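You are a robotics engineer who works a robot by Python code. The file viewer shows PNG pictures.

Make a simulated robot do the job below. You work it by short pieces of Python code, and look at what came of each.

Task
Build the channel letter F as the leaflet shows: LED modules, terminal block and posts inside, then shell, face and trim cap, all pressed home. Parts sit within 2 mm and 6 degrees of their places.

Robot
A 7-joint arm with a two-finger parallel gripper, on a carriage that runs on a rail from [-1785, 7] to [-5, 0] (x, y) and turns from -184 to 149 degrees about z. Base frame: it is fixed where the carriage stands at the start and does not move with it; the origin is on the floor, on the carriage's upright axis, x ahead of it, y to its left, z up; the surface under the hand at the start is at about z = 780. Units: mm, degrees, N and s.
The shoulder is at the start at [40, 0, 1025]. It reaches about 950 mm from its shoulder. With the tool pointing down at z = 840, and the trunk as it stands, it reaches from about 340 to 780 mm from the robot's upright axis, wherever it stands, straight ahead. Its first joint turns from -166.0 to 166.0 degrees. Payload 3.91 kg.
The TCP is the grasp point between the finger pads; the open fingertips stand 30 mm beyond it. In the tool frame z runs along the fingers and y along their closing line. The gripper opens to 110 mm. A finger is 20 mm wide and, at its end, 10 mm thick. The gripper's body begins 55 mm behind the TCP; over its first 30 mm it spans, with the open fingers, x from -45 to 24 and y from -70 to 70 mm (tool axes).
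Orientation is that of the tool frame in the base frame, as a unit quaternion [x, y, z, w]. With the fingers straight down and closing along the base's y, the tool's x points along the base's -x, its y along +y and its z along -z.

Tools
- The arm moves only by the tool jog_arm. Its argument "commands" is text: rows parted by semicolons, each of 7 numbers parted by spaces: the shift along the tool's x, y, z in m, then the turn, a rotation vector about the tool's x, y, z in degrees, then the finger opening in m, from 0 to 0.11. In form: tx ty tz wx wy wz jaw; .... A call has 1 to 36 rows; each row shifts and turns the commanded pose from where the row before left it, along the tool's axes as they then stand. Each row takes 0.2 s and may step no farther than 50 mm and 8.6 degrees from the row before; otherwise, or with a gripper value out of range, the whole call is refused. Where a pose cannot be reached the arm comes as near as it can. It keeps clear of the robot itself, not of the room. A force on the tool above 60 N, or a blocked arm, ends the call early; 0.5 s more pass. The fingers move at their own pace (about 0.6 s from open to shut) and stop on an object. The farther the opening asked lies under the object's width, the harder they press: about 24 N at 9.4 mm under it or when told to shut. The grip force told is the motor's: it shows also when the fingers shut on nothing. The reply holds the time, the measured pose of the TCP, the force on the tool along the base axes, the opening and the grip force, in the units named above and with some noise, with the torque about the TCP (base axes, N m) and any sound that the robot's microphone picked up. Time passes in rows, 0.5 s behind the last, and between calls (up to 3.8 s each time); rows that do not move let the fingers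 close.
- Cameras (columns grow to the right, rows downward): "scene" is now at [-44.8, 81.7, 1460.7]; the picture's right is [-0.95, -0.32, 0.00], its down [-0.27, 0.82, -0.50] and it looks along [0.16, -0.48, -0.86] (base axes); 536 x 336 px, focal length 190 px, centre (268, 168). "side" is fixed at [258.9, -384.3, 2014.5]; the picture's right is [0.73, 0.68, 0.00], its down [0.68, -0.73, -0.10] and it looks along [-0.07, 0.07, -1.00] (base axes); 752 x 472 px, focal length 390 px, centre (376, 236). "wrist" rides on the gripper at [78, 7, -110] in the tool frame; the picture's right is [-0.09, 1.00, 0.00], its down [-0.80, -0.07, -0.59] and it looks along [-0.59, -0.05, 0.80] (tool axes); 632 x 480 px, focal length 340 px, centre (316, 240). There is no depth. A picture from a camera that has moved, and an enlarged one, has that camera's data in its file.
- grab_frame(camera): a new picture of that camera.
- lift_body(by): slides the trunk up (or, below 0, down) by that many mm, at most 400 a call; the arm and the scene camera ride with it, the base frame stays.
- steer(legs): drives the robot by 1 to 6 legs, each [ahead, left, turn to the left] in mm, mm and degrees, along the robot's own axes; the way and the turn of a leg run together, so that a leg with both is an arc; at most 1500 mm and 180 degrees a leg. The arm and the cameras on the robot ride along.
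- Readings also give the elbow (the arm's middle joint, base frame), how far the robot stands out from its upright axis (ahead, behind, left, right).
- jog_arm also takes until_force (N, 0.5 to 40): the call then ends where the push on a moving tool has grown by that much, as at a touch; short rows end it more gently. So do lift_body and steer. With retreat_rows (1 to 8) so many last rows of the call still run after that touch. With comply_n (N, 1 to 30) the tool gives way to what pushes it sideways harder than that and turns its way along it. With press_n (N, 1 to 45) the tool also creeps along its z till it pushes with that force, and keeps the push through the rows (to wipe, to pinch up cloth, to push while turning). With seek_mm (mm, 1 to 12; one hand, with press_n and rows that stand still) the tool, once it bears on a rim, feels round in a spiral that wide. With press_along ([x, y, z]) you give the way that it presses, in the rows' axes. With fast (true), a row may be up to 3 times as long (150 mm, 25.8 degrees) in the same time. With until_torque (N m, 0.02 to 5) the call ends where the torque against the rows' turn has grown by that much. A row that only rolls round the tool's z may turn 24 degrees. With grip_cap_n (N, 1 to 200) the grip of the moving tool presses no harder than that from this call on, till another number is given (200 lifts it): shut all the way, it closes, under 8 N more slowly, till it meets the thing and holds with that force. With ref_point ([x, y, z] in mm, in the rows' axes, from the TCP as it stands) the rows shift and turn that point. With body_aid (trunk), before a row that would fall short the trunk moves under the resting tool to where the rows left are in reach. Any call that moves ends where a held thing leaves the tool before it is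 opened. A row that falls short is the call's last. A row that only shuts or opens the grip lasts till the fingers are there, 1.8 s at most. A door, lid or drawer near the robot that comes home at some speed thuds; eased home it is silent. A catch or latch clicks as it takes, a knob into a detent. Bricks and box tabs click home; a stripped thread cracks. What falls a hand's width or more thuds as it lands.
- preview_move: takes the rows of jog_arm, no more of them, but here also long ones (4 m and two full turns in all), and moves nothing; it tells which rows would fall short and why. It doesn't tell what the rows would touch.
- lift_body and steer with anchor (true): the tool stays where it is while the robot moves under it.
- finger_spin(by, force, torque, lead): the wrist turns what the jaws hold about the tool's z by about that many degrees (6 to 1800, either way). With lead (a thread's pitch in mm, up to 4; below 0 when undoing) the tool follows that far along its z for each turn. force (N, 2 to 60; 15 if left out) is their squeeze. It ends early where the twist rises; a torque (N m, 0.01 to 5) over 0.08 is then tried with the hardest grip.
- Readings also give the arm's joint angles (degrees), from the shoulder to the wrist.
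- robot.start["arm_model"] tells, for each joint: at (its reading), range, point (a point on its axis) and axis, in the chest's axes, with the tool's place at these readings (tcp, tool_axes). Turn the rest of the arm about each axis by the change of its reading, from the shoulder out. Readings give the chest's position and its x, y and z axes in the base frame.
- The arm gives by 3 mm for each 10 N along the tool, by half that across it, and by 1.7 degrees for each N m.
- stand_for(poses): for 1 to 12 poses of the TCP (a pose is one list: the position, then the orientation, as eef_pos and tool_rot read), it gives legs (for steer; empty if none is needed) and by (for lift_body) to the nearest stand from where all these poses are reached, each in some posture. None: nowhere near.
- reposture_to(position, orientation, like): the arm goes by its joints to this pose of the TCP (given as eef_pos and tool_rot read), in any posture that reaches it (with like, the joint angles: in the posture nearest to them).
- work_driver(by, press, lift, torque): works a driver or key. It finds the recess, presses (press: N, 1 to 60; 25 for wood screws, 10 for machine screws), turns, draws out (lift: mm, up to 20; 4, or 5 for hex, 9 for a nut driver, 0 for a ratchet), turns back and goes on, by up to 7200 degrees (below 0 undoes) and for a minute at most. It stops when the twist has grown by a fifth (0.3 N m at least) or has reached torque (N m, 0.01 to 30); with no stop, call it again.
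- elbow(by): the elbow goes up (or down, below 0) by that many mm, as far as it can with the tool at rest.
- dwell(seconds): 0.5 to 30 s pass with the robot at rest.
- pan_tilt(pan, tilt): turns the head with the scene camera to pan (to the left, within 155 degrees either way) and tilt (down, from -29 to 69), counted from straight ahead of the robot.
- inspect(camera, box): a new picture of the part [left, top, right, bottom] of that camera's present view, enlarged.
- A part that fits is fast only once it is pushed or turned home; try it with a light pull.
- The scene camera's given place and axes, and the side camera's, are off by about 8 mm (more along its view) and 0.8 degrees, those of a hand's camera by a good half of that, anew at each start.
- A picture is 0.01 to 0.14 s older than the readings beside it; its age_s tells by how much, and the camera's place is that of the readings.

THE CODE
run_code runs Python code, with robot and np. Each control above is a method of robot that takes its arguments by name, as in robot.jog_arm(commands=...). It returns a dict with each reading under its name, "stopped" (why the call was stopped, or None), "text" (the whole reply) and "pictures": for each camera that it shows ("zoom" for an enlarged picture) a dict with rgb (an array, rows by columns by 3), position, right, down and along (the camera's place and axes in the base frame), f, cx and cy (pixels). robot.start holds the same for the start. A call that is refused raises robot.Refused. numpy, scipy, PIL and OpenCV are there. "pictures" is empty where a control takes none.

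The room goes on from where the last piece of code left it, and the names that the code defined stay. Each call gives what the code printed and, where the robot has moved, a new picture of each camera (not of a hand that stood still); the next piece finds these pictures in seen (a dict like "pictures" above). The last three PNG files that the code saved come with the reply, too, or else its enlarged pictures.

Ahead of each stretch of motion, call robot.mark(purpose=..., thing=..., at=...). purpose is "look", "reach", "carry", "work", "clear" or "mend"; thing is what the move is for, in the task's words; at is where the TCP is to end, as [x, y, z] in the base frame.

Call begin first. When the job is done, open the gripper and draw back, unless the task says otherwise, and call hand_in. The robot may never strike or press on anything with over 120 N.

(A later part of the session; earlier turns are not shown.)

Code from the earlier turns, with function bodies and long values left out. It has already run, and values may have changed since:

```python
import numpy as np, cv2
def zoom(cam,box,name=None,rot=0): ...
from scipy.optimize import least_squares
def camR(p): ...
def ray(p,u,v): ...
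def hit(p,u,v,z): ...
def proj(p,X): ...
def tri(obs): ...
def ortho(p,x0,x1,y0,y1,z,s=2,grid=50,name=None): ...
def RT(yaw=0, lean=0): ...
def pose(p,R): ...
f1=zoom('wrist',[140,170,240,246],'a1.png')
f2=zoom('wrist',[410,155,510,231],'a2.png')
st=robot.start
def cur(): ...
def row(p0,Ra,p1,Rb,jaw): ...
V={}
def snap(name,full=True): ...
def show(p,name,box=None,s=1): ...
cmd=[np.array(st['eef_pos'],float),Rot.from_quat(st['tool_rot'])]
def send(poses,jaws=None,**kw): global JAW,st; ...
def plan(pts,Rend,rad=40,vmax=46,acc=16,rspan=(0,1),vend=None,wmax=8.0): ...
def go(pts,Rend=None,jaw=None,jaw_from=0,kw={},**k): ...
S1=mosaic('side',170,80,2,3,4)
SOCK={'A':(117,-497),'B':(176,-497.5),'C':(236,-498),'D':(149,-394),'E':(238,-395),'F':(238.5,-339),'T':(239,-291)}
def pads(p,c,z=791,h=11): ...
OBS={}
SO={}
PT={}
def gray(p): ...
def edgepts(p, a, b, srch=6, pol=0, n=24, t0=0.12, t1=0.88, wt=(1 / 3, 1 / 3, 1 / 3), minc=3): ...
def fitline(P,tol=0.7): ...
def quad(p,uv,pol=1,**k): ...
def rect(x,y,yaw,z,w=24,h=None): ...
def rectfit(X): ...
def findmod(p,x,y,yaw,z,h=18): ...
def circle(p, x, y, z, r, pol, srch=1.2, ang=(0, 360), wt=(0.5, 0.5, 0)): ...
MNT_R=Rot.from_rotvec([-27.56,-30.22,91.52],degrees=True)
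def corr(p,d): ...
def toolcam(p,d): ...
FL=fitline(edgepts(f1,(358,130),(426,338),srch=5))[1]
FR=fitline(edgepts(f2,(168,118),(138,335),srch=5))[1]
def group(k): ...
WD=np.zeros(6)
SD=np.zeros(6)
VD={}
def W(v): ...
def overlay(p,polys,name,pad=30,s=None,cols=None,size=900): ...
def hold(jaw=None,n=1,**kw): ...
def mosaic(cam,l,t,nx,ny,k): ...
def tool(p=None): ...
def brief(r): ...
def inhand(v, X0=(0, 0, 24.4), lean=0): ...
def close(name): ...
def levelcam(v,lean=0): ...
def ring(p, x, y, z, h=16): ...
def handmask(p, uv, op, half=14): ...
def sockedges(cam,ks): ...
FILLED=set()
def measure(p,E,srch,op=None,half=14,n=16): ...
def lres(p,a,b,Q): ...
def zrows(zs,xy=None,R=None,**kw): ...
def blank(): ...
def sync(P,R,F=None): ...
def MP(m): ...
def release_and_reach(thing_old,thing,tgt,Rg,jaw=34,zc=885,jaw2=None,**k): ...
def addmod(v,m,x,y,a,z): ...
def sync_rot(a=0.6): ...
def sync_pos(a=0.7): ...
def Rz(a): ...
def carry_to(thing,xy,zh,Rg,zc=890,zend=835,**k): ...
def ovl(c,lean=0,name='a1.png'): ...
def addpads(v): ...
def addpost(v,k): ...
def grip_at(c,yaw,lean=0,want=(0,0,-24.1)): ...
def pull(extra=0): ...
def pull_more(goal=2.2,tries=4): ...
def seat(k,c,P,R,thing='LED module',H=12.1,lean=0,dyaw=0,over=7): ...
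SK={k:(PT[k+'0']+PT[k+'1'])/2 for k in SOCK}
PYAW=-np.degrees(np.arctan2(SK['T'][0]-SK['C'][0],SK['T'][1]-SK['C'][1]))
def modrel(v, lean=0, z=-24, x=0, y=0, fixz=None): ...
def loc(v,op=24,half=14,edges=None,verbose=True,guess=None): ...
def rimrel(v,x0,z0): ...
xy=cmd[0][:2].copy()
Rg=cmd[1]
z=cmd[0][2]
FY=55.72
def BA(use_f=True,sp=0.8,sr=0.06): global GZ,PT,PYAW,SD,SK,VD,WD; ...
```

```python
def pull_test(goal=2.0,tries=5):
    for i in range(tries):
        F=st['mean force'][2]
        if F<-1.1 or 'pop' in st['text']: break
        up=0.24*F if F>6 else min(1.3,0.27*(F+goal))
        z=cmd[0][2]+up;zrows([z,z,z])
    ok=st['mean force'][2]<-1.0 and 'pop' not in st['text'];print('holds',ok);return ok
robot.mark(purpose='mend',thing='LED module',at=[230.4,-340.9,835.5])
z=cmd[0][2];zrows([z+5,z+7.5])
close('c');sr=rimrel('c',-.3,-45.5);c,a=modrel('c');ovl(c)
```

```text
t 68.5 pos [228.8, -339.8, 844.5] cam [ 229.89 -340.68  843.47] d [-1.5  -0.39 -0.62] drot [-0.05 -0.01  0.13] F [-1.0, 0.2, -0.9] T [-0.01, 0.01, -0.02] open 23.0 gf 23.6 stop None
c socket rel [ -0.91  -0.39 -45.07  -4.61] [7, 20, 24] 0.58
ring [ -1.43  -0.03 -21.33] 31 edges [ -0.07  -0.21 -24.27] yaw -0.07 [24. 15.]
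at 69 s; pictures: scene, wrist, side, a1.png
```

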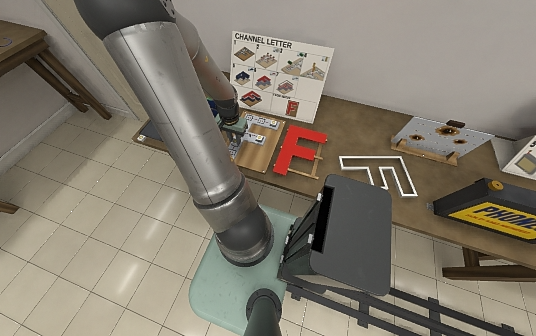

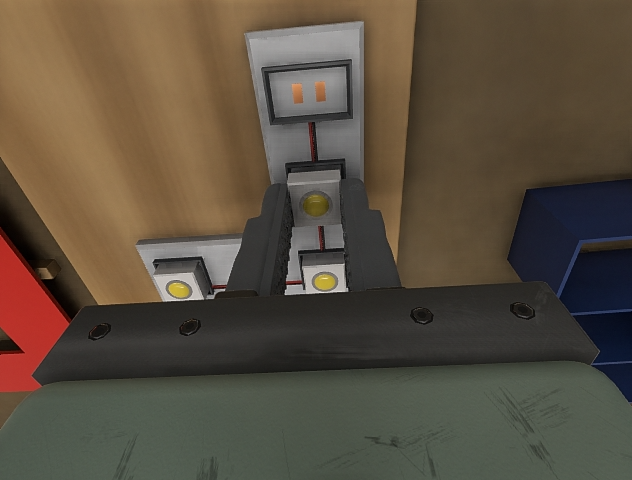

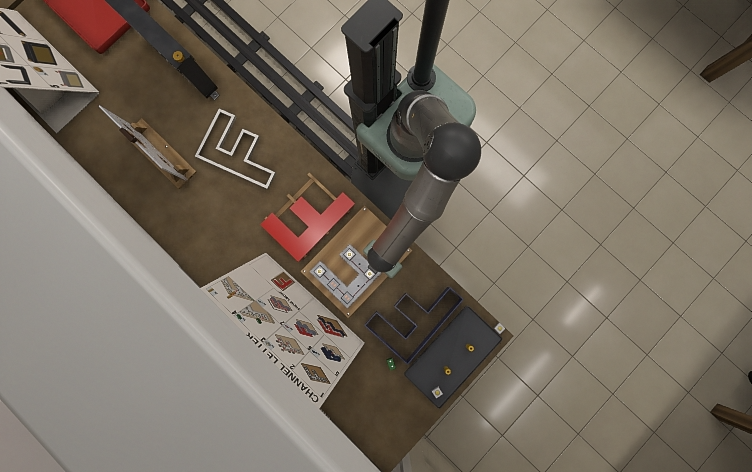

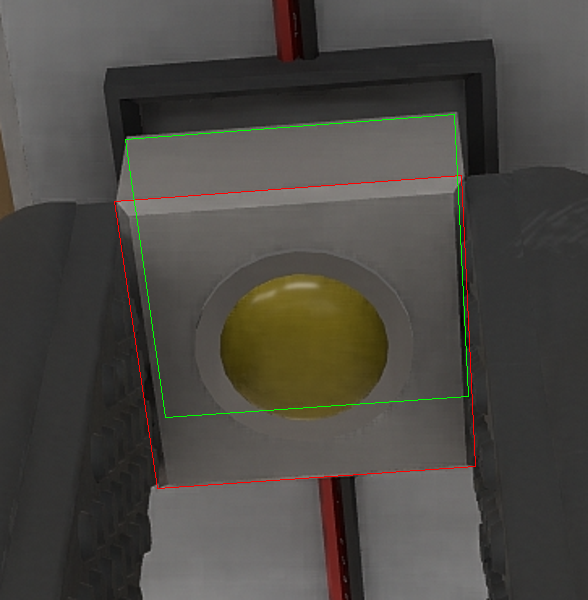

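```python
def rimrel(v,x0,z0,w=29.2,h=29.2,lean=0,frac=.13):
    q=levelcam(v,lean);gray(q);best=None
    def ed(x,y,z,a):
        B=rect(x,y,a,z,w,h);T=B+[0,0,3.5]
        return [(B[0],B[3]),(T[0],T[0]+(T[1]-T[0])*frac),(T[3],T[3]+(T[2]-T[3])*frac)]
    for dx,dy in[(0,0),(1.3,0),(-1.3,0),(0,1.3),(0,-1.3),(1.3,1.3),(-1.3,-1.3),(1.3,-1.3),(-1.3,1.3)]:
        t=[x0+dx,dy,z0,0]
        try:
            for srch in(8,4,3):
                M=[]
                for A_,B_ in ed(*t):
                    ua,ub,uc=proj(q,np.array([A_,B_,t[:3]]));d=ub-ua;sg=np.sign(np.array([d[1],-d[0]])@(uc-ua))
                    M.append(fitline(edgepts(q,ua,ub,srch=srch,pol=-sg,minc=2),.5)[1])
                s=least_squares(lambda t:np.concatenate([lres(q,*e,Q) for e,Q in zip(ed(*t),M)]),t);t=s.x
        except Exception: continue
        sc=(np.abs(s.fun)<.4).sum()-3*abs(t[2]-z0)
        if best is None or sc>best[0]: best=(sc,t,[len(m) for m in M],np.abs(s.fun).mean().round(2))
    print(v,'socket rel',*best[1:]);return best[1]
sr=rimrel('c',0,-45.5);snap('v17');P,R=loc('v17',half=12,guess=[229.7,-340,845]);print('from loc',Rz(90-PYAW).apply(SK['F']-P))
assert abs(sr[3])<1 and abs(sr[2]+45.3)<1.5
c=np.array([-.2,-.1,-23.9])
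def seat_rel(d,yaw,thing,lean=0,over=5.5,Rg=None):
    t=cmd[0]+Rz(yaw).apply(d);z=t[2]
    robot.mark(purpose='work',thing=thing,at=[float(a) for a in t])
    zrows([z+6,z+3,z+.5,z-2,z-over+1.5,z-over,z-over,z-over],t[:2],Rg,until_force=30)
    return 'snap' in st['text'] and not st['stopped'] and pull_test()
sync(P,R)
ok=seat_rel(sr[:3]+[0,0,12]-c,PYAW-90,'LED module',Rg=RT(PYAW-90));close('c');rimrel('c',0,-36);ovl(c)
```

```text
c socket rel [  0.71   0.54 -44.1   -0.13] [22, 24, 24] 0.06
loc [ 229.97 -339.28  844.38] minus cmd [-1.41  1.02  0.29] drot [-0.09 -0.06  0.25] edges DDEFTTT pads 2 med res 0.41 inl 0.69 d [-0.29 -0.67 -1.57 -0.03  0.1  -0.06]
from loc [  1.59   0.36 -45.04]
t 70.3 pos [229.6, -340.5, 836.2] cam [ 229.9  -341.97  834.41] d [-0.71 -1.78  3.73] drot [ 0.06 -0.07  0.15] F [0.0, 2.4, 18.6] T [0.09, 0.06, -0.01] open 23.0 gf 24.1 stop None
    ['mean force: [-0.88, 2.84, 17.47]', 'heard: snap']
t 71.0 pos [229.6, -340.5, 836.2] cam [ 229.93 -341.97  834.42] d [-0.68 -1.78 -0.45] drot [ 0.06 -0.02  0.16] F [-0.6, 1.9, 6.3] T [0.05, 0.02, 0.01] open 23.0 gf 23.8 stop None
    ['mean force: [-0.05, 1.26, 5.43]']
t 71.7 pos [229.7, -340.5, 836.2] cam [ 230.01 -341.99  834.43] d [-0.6  -1.8  -1.74] drot [0.05 0.01 0.18] F [0.3, 0.3, -0.4] T [0.04, 0.0, 0.0] open 23.0 gf 24.6 stop None
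    ['mean force: [-0.25, 0.16, 0.02]']
t 72.4 pos [229.7, -340.5, 836.2] cam [ 229.92 -341.97  834.42] d [-0.69 -1.78 -2.3 ] drot [0.06 0.01 0.19] F [0.6, 0.2, -1.1] T [-0.03, 0.01, 0.0] open 23.0 gf 24.3 stop None
    ['mean force: [-0.4, 0.01, -0.39]']
t 73.1 pos [229.7, -340.5, 836.2] cam [ 230.   -341.97  834.42] d [-0.61 -1.78 -2.73] drot [0.06 0.02 0.19] F [1.0, -0.6, -3.3] T [0.0, 0.0, -0.01] open 23.0 gf 24.4 stop None
    ['mean force: [-0.37, -0.13, -3.94]']
holds True
c socket rel [ -0.52   0.02 -35.89  -0.12] [22, 24, 24] 0.06
at 73 s; pictures: scene, wrist, side, a1.png
```

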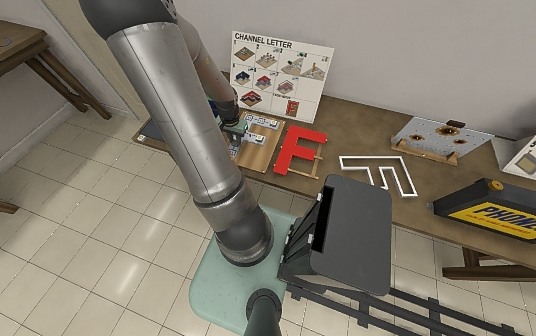

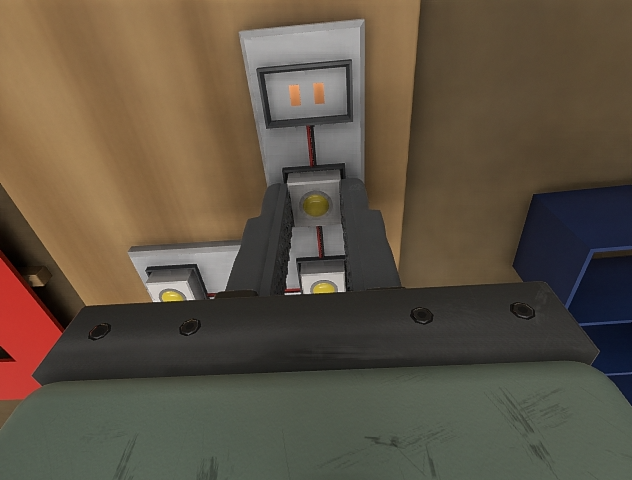

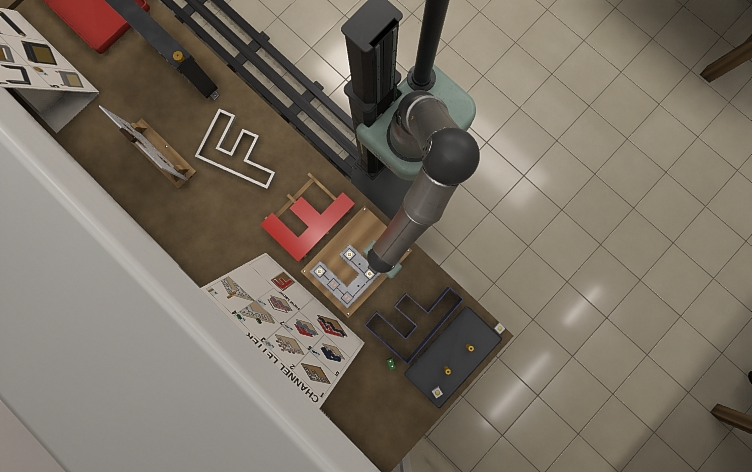

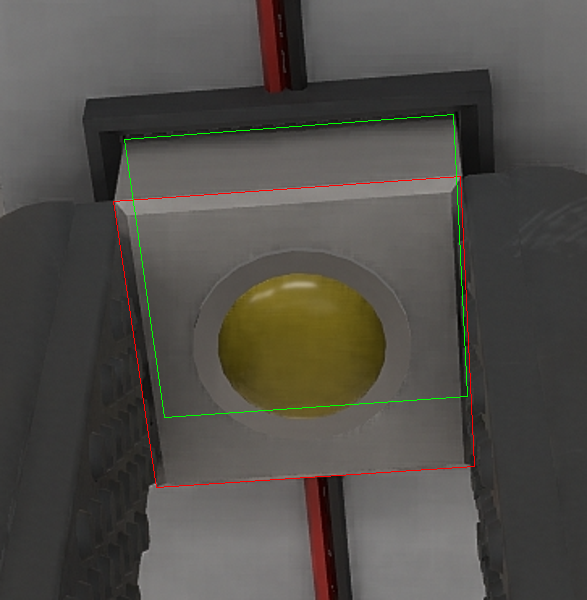

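```python
sync_rot();sync_pos(0.4)
m=MP('m6');yaw=m[2]-90
release_and_reach('LED module','LED module',[m[0],m[1],828],RT(yaw),jaw=33)
snap('v18');close('c');c,a=modrel('c',z=-36);ovl(c)
```

```text
t 73.7 pos [230.8, -341.6, 836.9] cam [ 229.9  -342.33  835.32] d [-0.4  -1.72 -1.1 ] drot [-0.02 -0.1   0.06] F [-0.7, -0.5, 0.8] T [0.01, -0.02, 0.0] open 32.9 gf 0.1 stop None
    ['mean force: [-0.26, 0.02, -1.18]']
t 77.0 pos [635.8, -244.7, 828.9] cam [ 635.38 -246.47  826.14] d [ 0.45 -3.87 -1.86] drot [ 0.26 -0.03  0.13] F [0.3, -0.4, 0.5] T [-0.01, -0.01, 0.01] open 32.9 gf 0.0 stop None
ring [ -1.66  -1.42 -36.37] 56 edges [ -2.12  -1.38 -35.72] yaw -0.23 [24. 24.]
at 77 s; pictures: scene, wrist, side, a1.png
```

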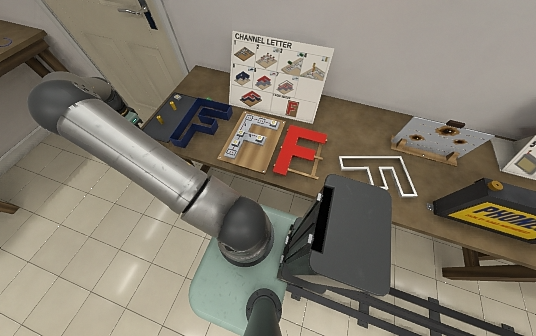

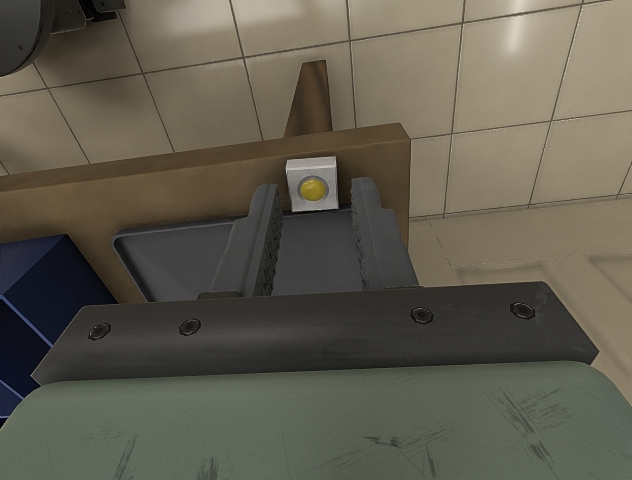

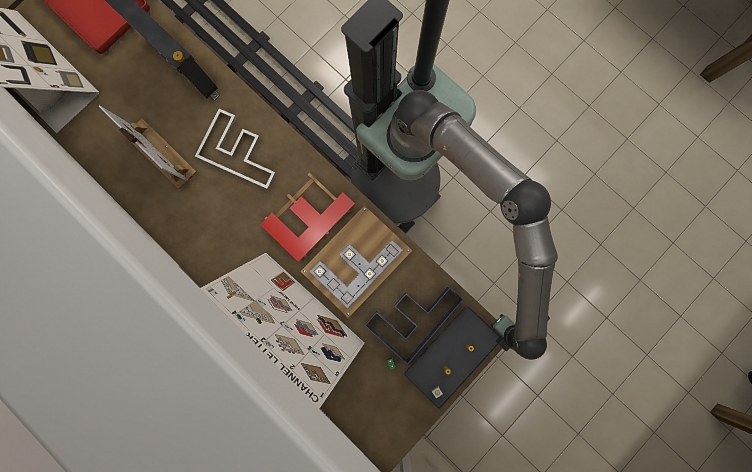

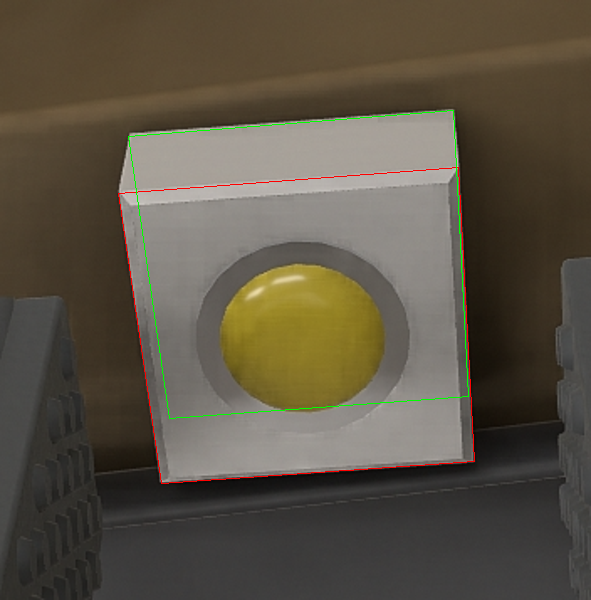

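```python
def grip_at(c,yaw,lean=0,want=(0,0,-24.4),zmax=-23.0):
    sync_rot();sync_pos();d=Rz(yaw).apply(c-np.array(want));p=cmd[0].copy();R=RT(yaw,lean)
    send([(p+d*[1,1,.45],R),(p+d*[1,1,.85],R),(p+d,R)])
    close('c');c1,a=modrel('c',lean,want[2],want[0]);assert want[2]-2<c1[2]<zmax
    hold(0);return c1
c1=grip_at(c,yaw);close('c');c0,a=modrel('c')
assert 20<st['opening']<26
carry_to('LED module',SK['B'],847,RT(PYAW-90),zc=890)
snap('v19');P,R=loc('v19',half=12,guess=cmd[0]);close('c');c,a=modrel('c');sr=rimrel('c',0,-47.5);print('from loc',Rz(90-PYAW).apply(SK['B']-P));ovl(c0)
```

```text
t 77.8 pos [634.9, -241.9, 816.4] cam [ 634.35 -243.11  815.98] d [ 0.24 -0.39 -0.05] drot [-0.23 -0.2  -0.43] F [-0.4, -0.7, 0.2] T [0.04, -0.03, -0.03] open 32.9 gf 0.1 stop None
ring [  0.32   0.44 -24.99] 53 edges [ -0.08   0.47 -24.56] yaw 0.42 [24. 24.]
t 78.4 pos [634.9, -241.8, 816.4] cam [ 634.37 -243.01  815.98] d [ 0.27 -0.3  -0.04] drot [-0.23 -0.21 -0.42] F [0.3, -0.2, -0.1] T [0.01, 0.01, -0.01] open 23.0 gf 24.0 stop None
    ['mean force: [-0.14, -0.29, -0.2]']
ring [ -0.09  -0.02 -24.49] 37 edges [ -0.7    0.02 -23.68] yaw -0.54 [21. 24.]
t 82.2 pos [169.1, -494.7, 849.4] cam [ 169.67 -494.64  847.36] d [-0.78  1.92  0.36] drot [-0.17  0.23 -0.33] F [0.1, 0.0, -1.3] T [-0.02, -0.02, -0.04] open 23.0 gf 24.1 stop None
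loc [ 169.81 -494.87  848.32] minus cmd [-0.64  1.69  1.32] drot [-0.16  0.24 -0.4 ] edges AABBCCCC pads 2 med res 0.27 inl 1.00 d [ 0.25  0.76 -0.64  0.01 -0.04  0.05]
ring [  2.55  -0.34 -29.54] 35 edges [ -0.71   0.01 -23.63] yaw -0.51 [24. 24.]
c socket rel [  1.39   0.86 -48.69   0.34] [24, 24, 24] 0.06
from loc [  1.69   0.65 -48.97]
at 82 s; pictures: scene, wrist, side, a1.png
```

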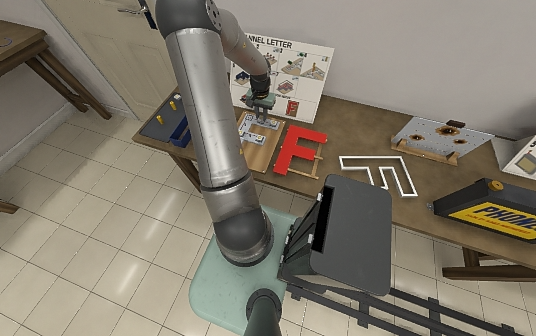

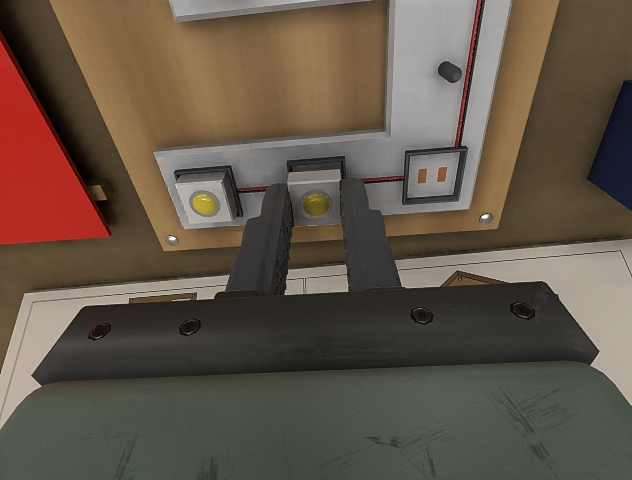

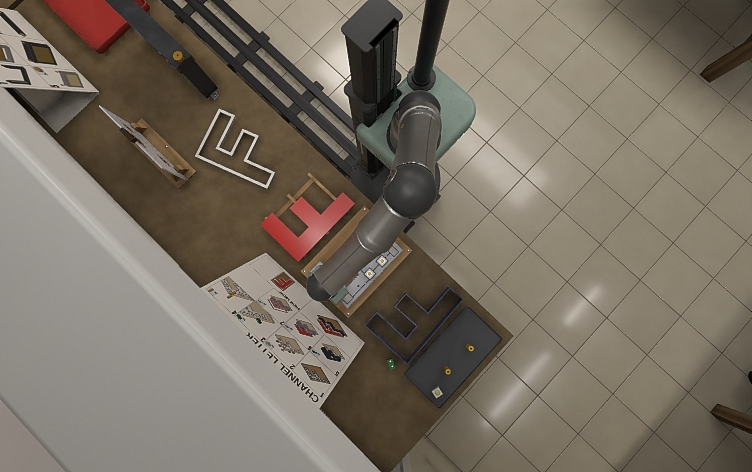

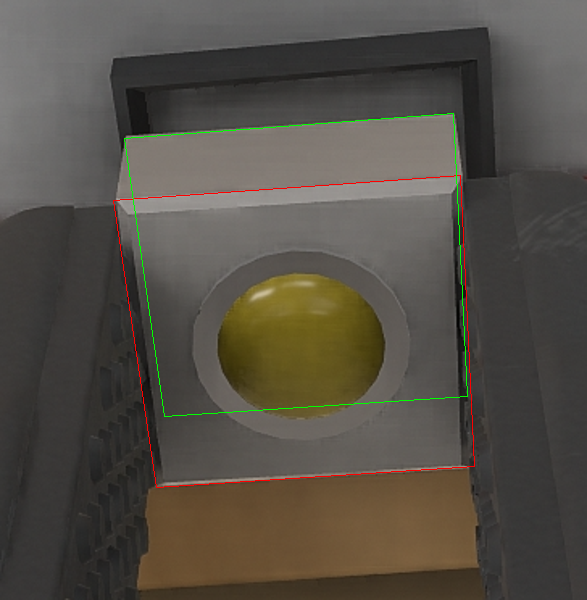

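```python
def pull_test(goal=2.0,tries=5):
    for i in range(tries):
        F=st['mean force'][2]
        if F<-1.1 or 'pop' in st['text']: break
        up=0.25*F if F>7 else min(1.8,0.27*(F+goal))
        z=cmd[0][2]+up;zrows([z,z,z])
    ok=st['mean force'][2]<-1.0 and 'pop' not in st['text'];print('holds',ok);return ok
c=np.array([-.4,0,-24.3]);sync(P,R)
d=Rz(90-PYAW).apply(SK['B']-P)+[0,0,12]-c
ok=seat_rel(d,PYAW-90,'LED module',Rg=RT(PYAW-90+.3),over=5);close('c');rimrel('c',0,-36);ovl(c)
```

```text
t 84.0 pos [170.4, -497.4, 835.6] cam [ 169.75 -497.1   834.69] d [-0.7  -0.14  4.05] drot [ 0.11 -0.5   0.22] F [0.0, 2.4, 13.6] T [0.09, -0.04, 0.02] open 23.0 gf 24.3 stop None
    ['mean force: [0.26, 1.2, 12.75]', 'heard: snap']
t 84.7 pos [170.4, -497.4, 835.5] cam [ 169.72 -497.08  834.68] d [-0.73 -0.12  0.85] drot [ 0.12 -0.49  0.22] F [1.0, 1.4, 4.6] T [0.07, -0.07, -0.01] open 23.0 gf 23.9 stop None
    ['mean force: [0.08, 0.42, 5.53]']
t 85.4 pos [170.4, -497.4, 835.5] cam [ 169.78 -497.08  834.68] d [-0.67 -0.12 -0.95] drot [ 0.13 -0.47  0.21] F [-0.1, -0.2, -0.2] T [0.05, -0.07, -0.02] open 23.0 gf 24.2 stop None
    ['mean force: [0.09, -0.24, 0.82]']
t 86.1 pos [170.4, -497.4, 835.5] cam [ 169.75 -497.08  834.68] d [-0.7  -0.12 -1.71] drot [ 0.13 -0.45  0.22] F [0.6, 0.0, -0.6] T [0.1, -0.1, -0.01] open 23.0 gf 23.9 stop None
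    ['mean force: [-0.11, -0.12, -0.54]']
t 86.8 pos [170.4, -497.4, 835.6] cam [ 169.83 -497.08  834.68] d [-0.62 -0.12 -2.1 ] drot [ 0.13 -0.44  0.21] F [-0.1, -0.6, -3.4] T [0.02, -0.05, -0.04] open 23.0 gf 23.9 stop None
    ['mean force: [-0.31, -0.89, -1.62]']
holds True
c socket rel [ -0.73   0.02 -35.97  -0.35] [24, 24, 24] 0.08
at 87 s; pictures: scene, wrist, side, a1.png
```

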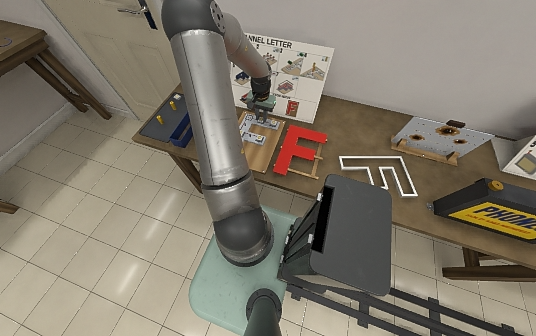

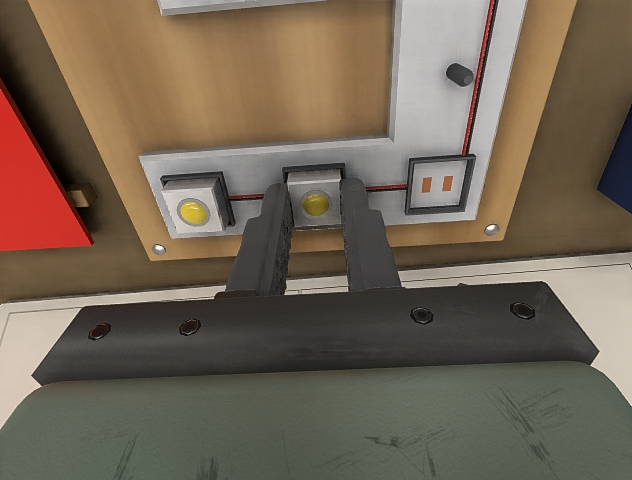

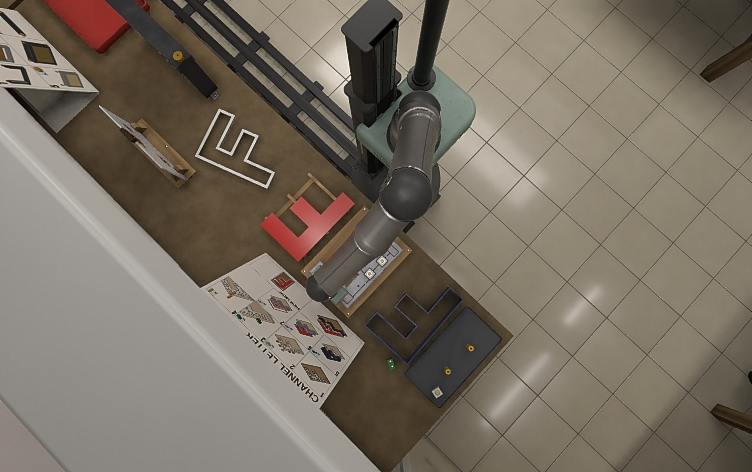

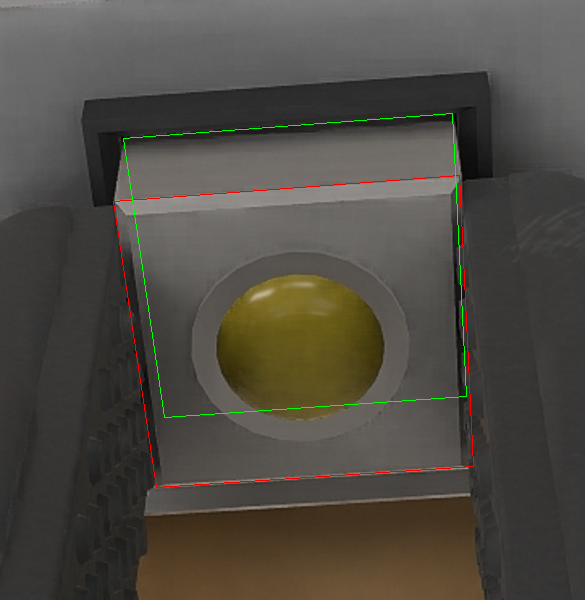

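```python
addpads('v19');FILLED.add('B')
m=MP('m4');print(m);yaw=m[2]
for L in(8,10,12,14,16):
    t=np.r_[m[:2],795.1]-Rz(yaw).apply([5.5,0,-24.9])
    print(L,t,robot.preview_move(commands=row(cmd[0],cmd[1],t+[0,0,60],RT(yaw,L),33)+';'+row(t+[0,0,60],RT(yaw,L),t,RT(yaw,L),33))['text'])
print(st['joint angles'],st['elbow'])
blank()
```

```text
[ 623.66 -514.89  -13.92  794.12   24.06   24.09]
8 [ 618.32 -513.56  820.  ] would fall short: row 1, 2 (row 1: the arm is stretched; short by 7.0 mm and 1.0 degrees; no clear posture reaches the last pose from here; it does with the tool turned by [-7.0, -29.0, 0.0] degrees about the base axes; with body_aid the robot looks for a place from which the rows are in reach)
10 [ 618.32 -513.56  820.  ] every row is in reach
12 [ 618.32 -513.56  820.  ] every row is in reach
14 [ 618.32 -513.56  820.  ] every row is in reach
16 [ 618.32 -513.56  820.  ] every row is in reach
[53.9, 41.3, -28.4, 104.3, 28.7, 41.7, -8.5] [185.5, -233.9, 1286.4]
at 87 s; pictures: scene, wrist, side, a1.png
```

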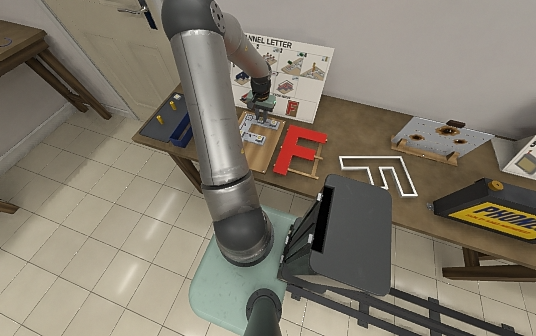

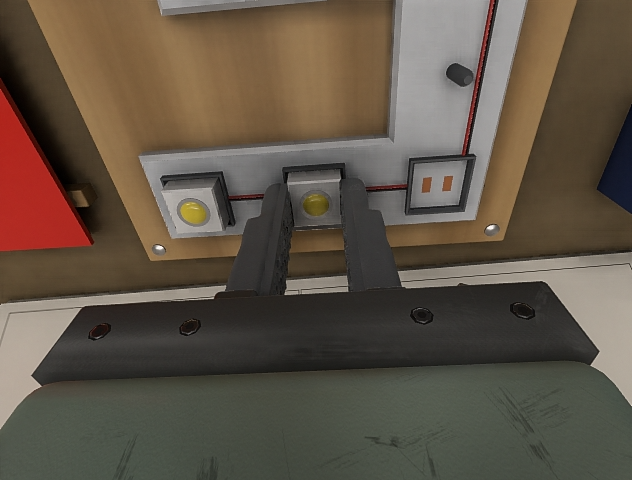

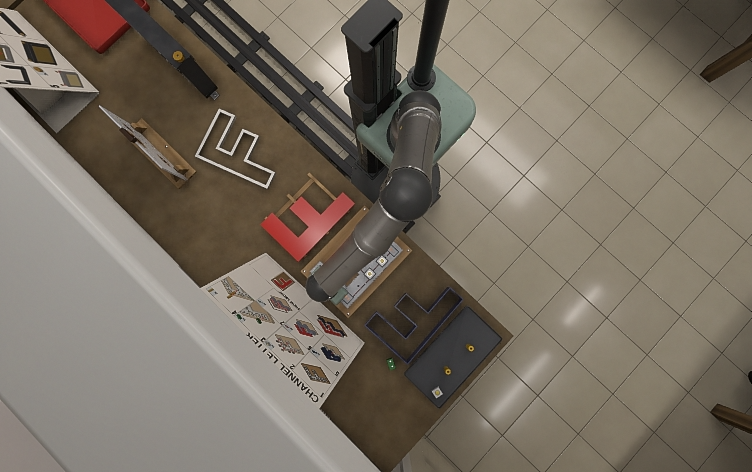

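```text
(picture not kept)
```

```python
LN=13;want4=np.array([5.3,0,-24.9])
sync_rot(0.8);sync_pos(0.4)
t=np.r_[m[:2],795.1]-Rz(yaw).apply(want4)+[0,0,13]
release_and_reach('LED module','LED module',t,RT(yaw,LN),jaw=33,rspan=(.08,.75))
snap('v20');close('c');c,a=modrel('c',LN,z=-38,x=5.3);ovl(c,LN);print(st['joint angles'])
```

```text
t 87.4 pos [170.6, -497.6, 837.3] cam [ 171.6  -497.39  835.29] d [ 1.29 -0.32 -0.84] drot [ 0.04 -0.15  0.08] F [0.4, 0.0, 0.2] T [0.01, 0.01, 0.02] open 33.1 gf 0.1 stop None
    ['mean force: [0.07, 0.04, -1.54]']
t 91.1 pos [619.7, -513.3, 833.1] cam [ 618.27 -513.54  832.1 ] d [-0.25  0.07 -0.9 ] drot [-0.03  0.15 -0.11] F [0.1, -0.6, 0.5] T [0.01, 0.03, -0.02] open 33.1 gf 0.0 stop None
ring [  5.43   0.55 -36.87] 53 edges [  4.86   0.57 -36.46] yaw 0.15 [24. 24.]
[41.0, 74.6, -8.8, 30.7, 16.1, 64.1, -34.0]
at 91 s; pictures: scene, wrist, side, a1.png
```

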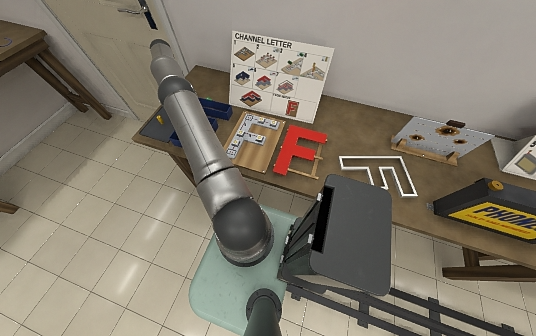

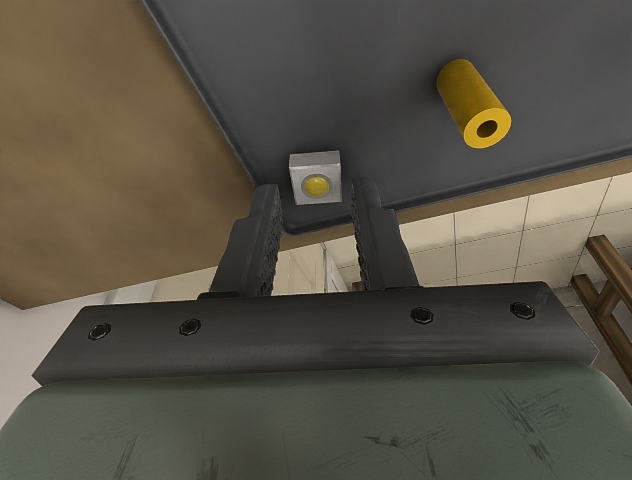

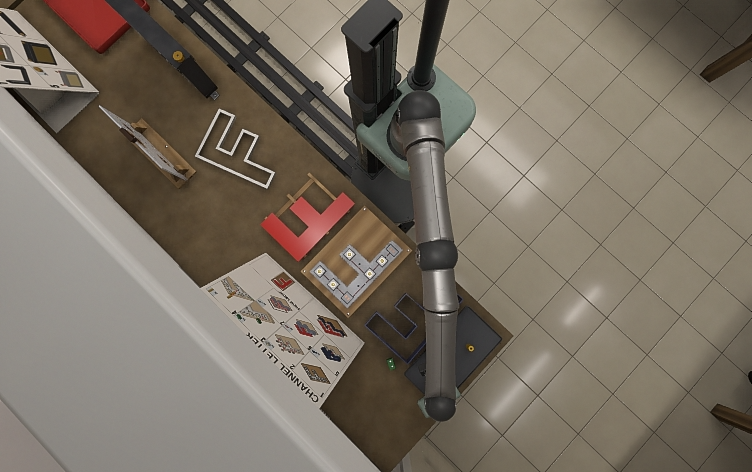

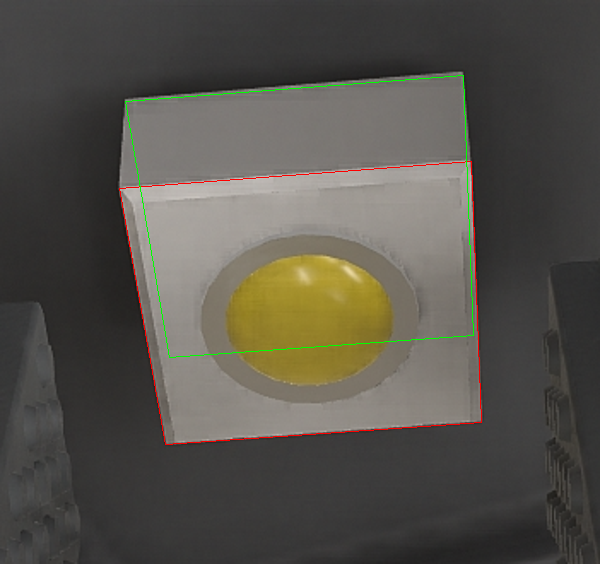

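```python
addpost('v20','p2')
c1=grip_at(c,yaw,LN,want=want4,zmax=-23.9);close('c');c0,a=modrel('c',LN,-24.9,5.3)
assert 20<st['opening']<26
carry_to('LED module',SK['C']-[5.3,0,0],848,RT(PYAW,LN),zc=892)
snap('v21');P,R=loc('v21',half=12,guess=cmd[0]);close('c');c,a=modrel('c',LN,-24.9,5.3);sr=rimrel('c',5.3,-48.5,lean=LN);print('from loc',Rz(-PYAW).apply(SK['C']-P));ovl(c0,LN)
```

```text
v20 p2 [ 597.57 -445.14  821.44] 3.3313892339350017 60
t 92.1 pos [618.1, -514.8, 820.9] cam [ 618.75 -513.82  820.03] d [-0.09 -0.92 -0.92] drot [-0.05  0.2  -0.2 ] F [0.5, 0.3, 0.1] T [0.03, 0.01, 0.02] open 33.1 gf 0.0 stop None
ring [  5.41   0.17 -25.13] 50 edges [  4.72   0.21 -24.65] yaw 0.11 [24. 24.]
t 92.6 pos [618.0, -515.0, 820.8] cam [ 617.9  -514.77  820.08] d [-0.93 -1.87 -0.88] drot [-0.02  0.22  0.34] F [-0.3, 0.1, 0.6] T [-0.01, 0.0, 0.04] open 23.3 gf 23.5 stop None
    ['mean force: [-0.05, 0.04, -0.18]']
ring [  5.37  -0.01 -25.04] 36 edges [  4.72   0.02 -24.6 ] yaw -0.20 [24. 24.]
t 95.9 pos [223.7, -498.2, 849.0] cam [ 223.76 -497.51  847.96] d [-0.42 -0.59 -0.04] drot [0.   0.16 0.08] F [-0.3, -0.1, 0.0] T [0.02, 0.0, -0.04] open 23.3 gf 24.2 stop None
loc [ 223.5  -497.98  847.88] minus cmd [-0.68 -1.06 -0.12] drot [-0.03  0.15  0.05] edges BCCCEEF pads 0 med res 0.15 inl 1.00 d [-0.4  -0.22 -0.12 -0.01 -0.04 -0.01]
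ring [  5.51  -0.05 -25.21] 45 edges [  4.95  -0.02 -24.88] yaw -0.27 [16. 24.]
c socket rel [  5.85   1.13 -48.36  -0.06] [21, 24, 24] 0.05
from loc [  5.98   1.09 -48.54]
at 96 s; pictures: scene, wrist, side, a1.png
```

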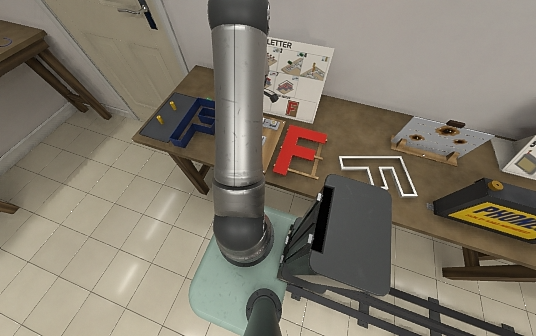

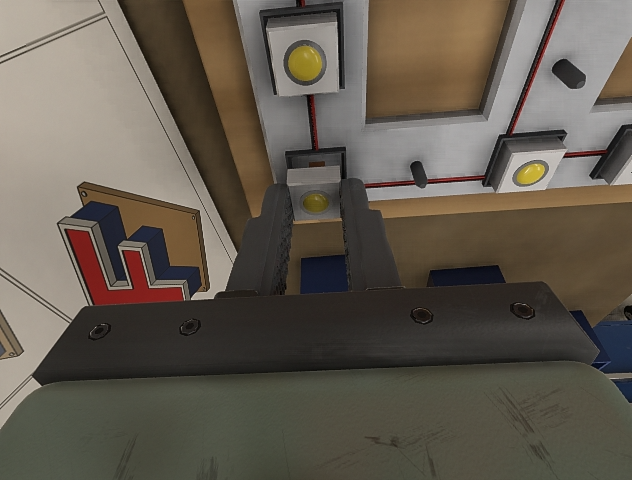

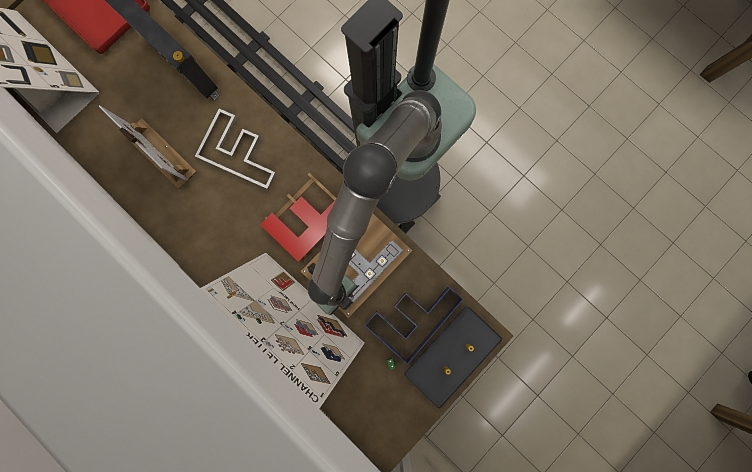

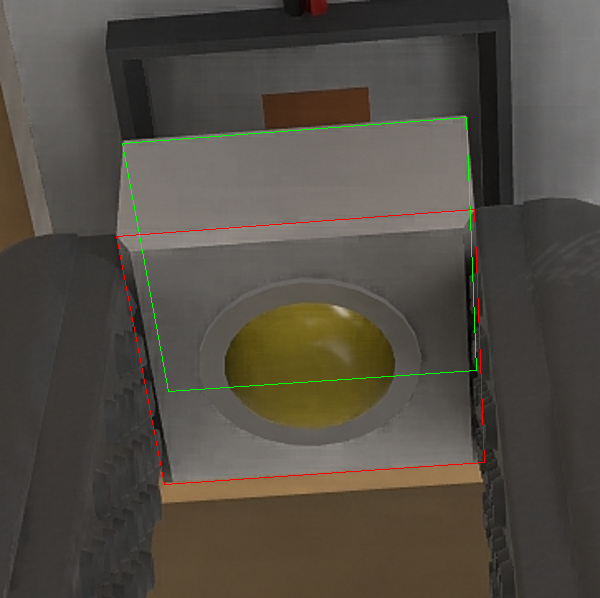

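```python
c=np.array([5.0,0,-24.9]);sync(P,R)
d=Rz(-PYAW).apply(SK['C']-P)+[0,0,12]-c
ok=seat_rel(d,PYAW,'LED module',Rg=RT(PYAW+.1,LN),over=5);close('c');rimrel('c',5,-36.9,lean=LN);ovl(c,LN)
SC=corr(S1,SD)
ortho(SC,430,510,-585,-510,794,s=10,grid=10,name='a2.png')
ortho(W('v2'),430,510,-585,-510,794,s=10,grid=10,name='a3.png');
```

```text
t 97.6 pos [224.7, -496.6, 837.0] cam [ 225.01 -497.15  836.64] d [ 0.52 -0.26  5.4 ] drot [-0.06 -0.06  0.06] F [-0.5, 1.4, 12.9] T [0.09, -0.02, 0.04] open 23.3 gf 23.9 stop None
    ['mean force: [-0.14, 2.06, 12.3]', 'heard: snap']
t 98.3 pos [224.7, -496.5, 837.0] cam [ 225.09 -497.08  836.63] d [ 0.6  -0.19  2.31] drot [-0.13 -0.04  0.05] F [0.1, -0.7, 6.6] T [0.04, 0.0, 0.01] open 23.3 gf 24.2 stop None
    ['mean force: [0.94, -1.17, 6.55]']
t 99.0 pos [224.7, -496.6, 837.0] cam [ 225.04 -497.2   836.65] d [ 0.55 -0.3   0.54] drot [-0.02 -0.01  0.06] F [0.2, 1.2, 2.2] T [0.02, -0.01, 0.0] open 23.3 gf 24.0 stop None
    ['mean force: [0.25, 0.25, 2.52]']
t 99.7 pos [224.7, -496.6, 837.0] cam [ 225.14 -497.18  836.65] d [ 0.65 -0.29 -0.69] drot [-0.01  0.05  0.06] F [0.8, -0.5, -2.6] T [-0.01, -0.01, 0.01] open 23.3 gf 23.7 stop None
    ['mean force: [0.21, -0.42, -2.03]']
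holds True
c socket rel [  4.69   0.03 -37.04  -0.05] [22, 24, 24] 0.06
at 100 s; pictures: scene, wrist, side, a1.png, a2.png, a3.png
```

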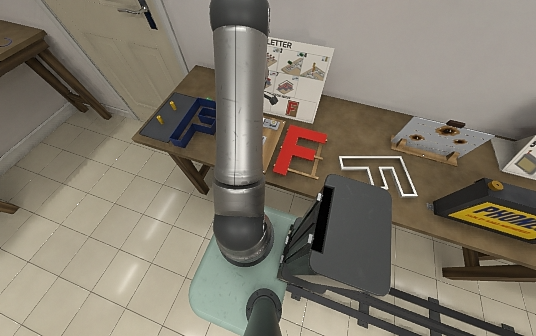

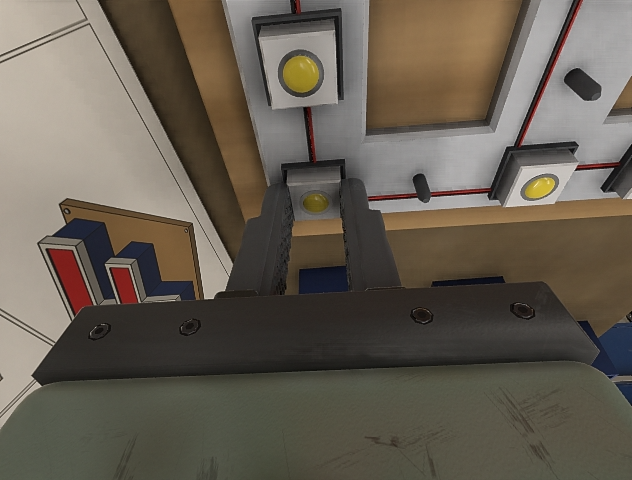

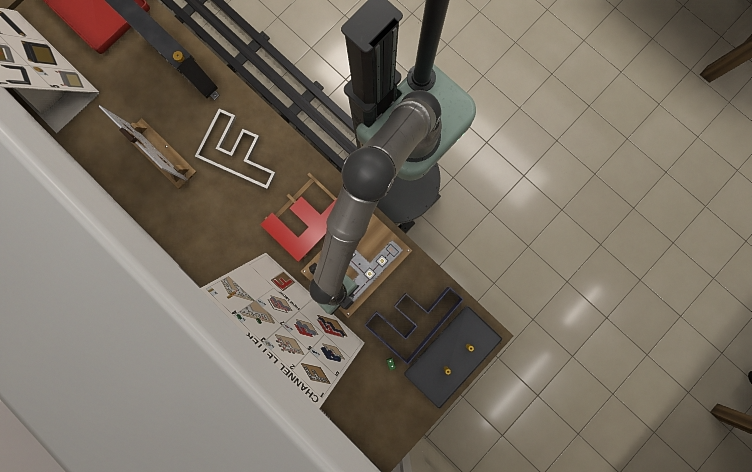

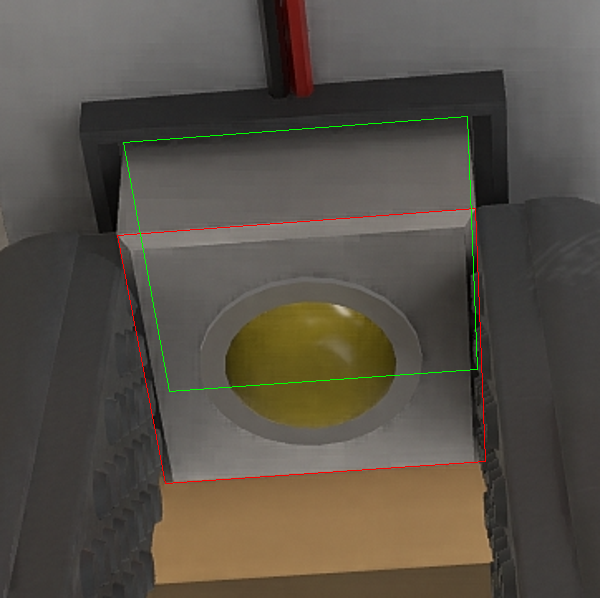

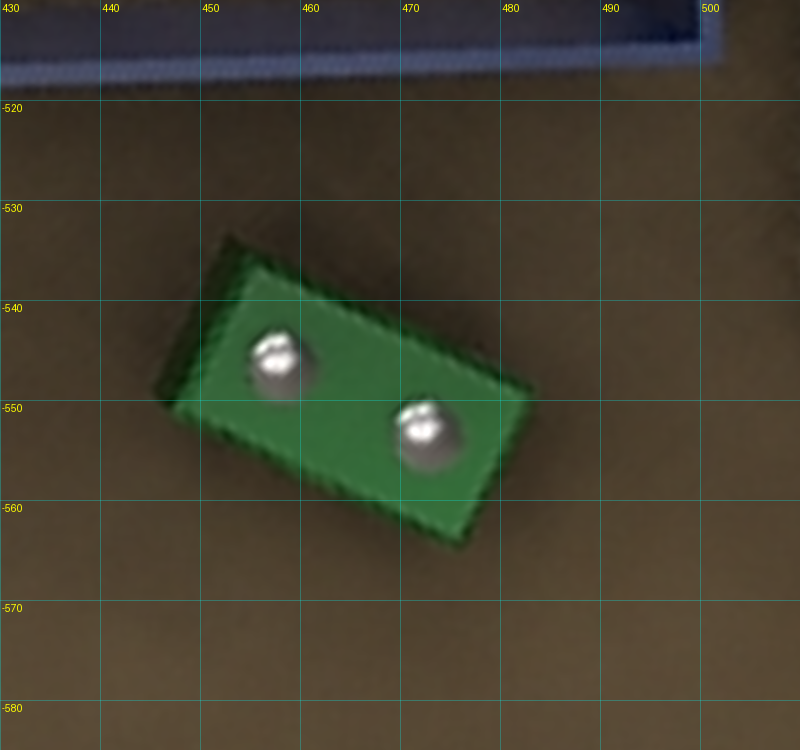

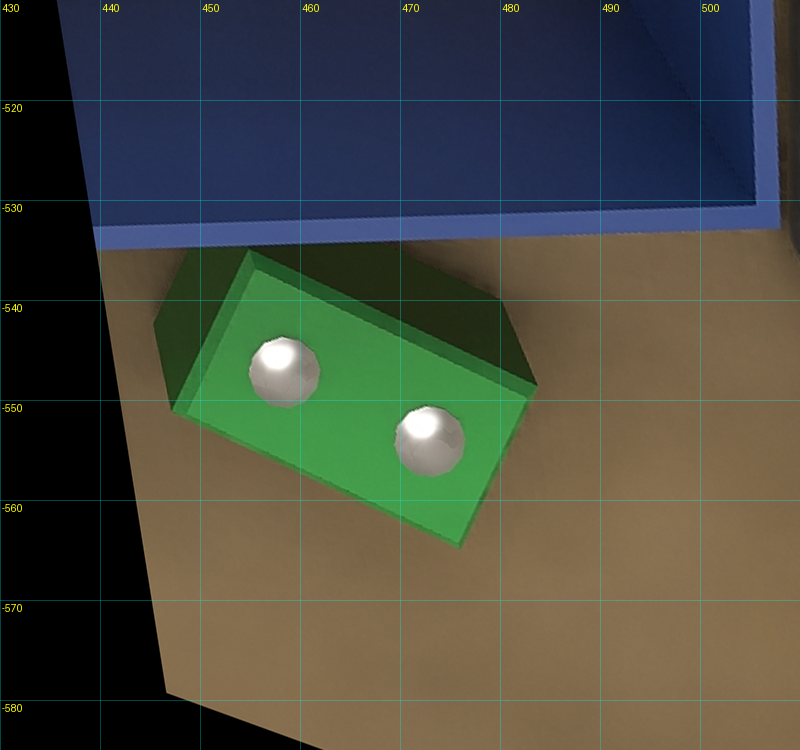

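```python
FILLED.add('C')
sync_rot(0.8);sync_pos(0.4)
yaw=-115.2
release_and_reach('LED module','terminal block',[465.3,-549.8,833],RT(yaw),jaw=33,jaw2=40)
snap('v22');close('c')
def boxfit(q,t,w,h,use=(0,1,2,3),freez=True,srchs=(10,5,3),wt=(-.5,1,0)):
    t=np.array(t,float);z0=t[3]
    for srch in srchs:
        Q=rect(*t,w,h);M={}
        for i in use:
            ua,ub,uc=proj(q,np.array([Q[i],Q[(i+1)%4],Q.mean(0)]));d=ub-ua;sg=np.sign(np.array([d[1],-d[0]])@(uc-ua))
            M[i]=fitline(edgepts(q,ua,ub,srch=srch,pol=sg,wt=wt,minc=1),.5)[1]
        def f(t):
            Q=rect(*t,w,h);return np.r_[np.concatenate([lres(q,Q[i],Q[(i+1)%4],M[i]) for i in use]),(t[3]-z0)*(0.1 if freez else 100),t[1]*.01]
        s=least_squares(f,t);t=s.x
    print('box',t,[len(m) for m in M.values()],np.abs(s.fun).mean().round(2));return t
q=levelcam('c');tb=boxfit(q,[0,0,0,-39],18.06,32.06)
overlay(q,[rect(*tb,18,32),rect(*tb,18,32)-[0,0,14]],'a1.png',size=700,pad=70);
```

```text
t 100.5 pos [225.0, -497.2, 838.9] cam [ 225.42 -496.93  836.76] d [ 0.76 -0.04 -0.37] drot [ 0.1  -0.17  0.  ] F [0.1, 0.1, 0.5] T [0.03, 0.04, 0.02] open 32.8 gf 0.0 stop None
    ['mean force: [0.03, -0.03, -0.91]']
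t 104.8 pos [464.9, -549.8, 832.8] cam [ 465.04 -551.08  831.94] d [-0.26 -1.28 -1.06] drot [ 0.07 -0.12  0.01] F [0.2, -0.8, -0.4] T [0.0, -0.01, 0.03] open 39.6 gf 0.2 stop None
box [  2.01  -0.57  -0.31 -42.05] [24, 24, 24, 24] 1.12
at 105 s; pictures: scene, wrist, side, a1.png
```

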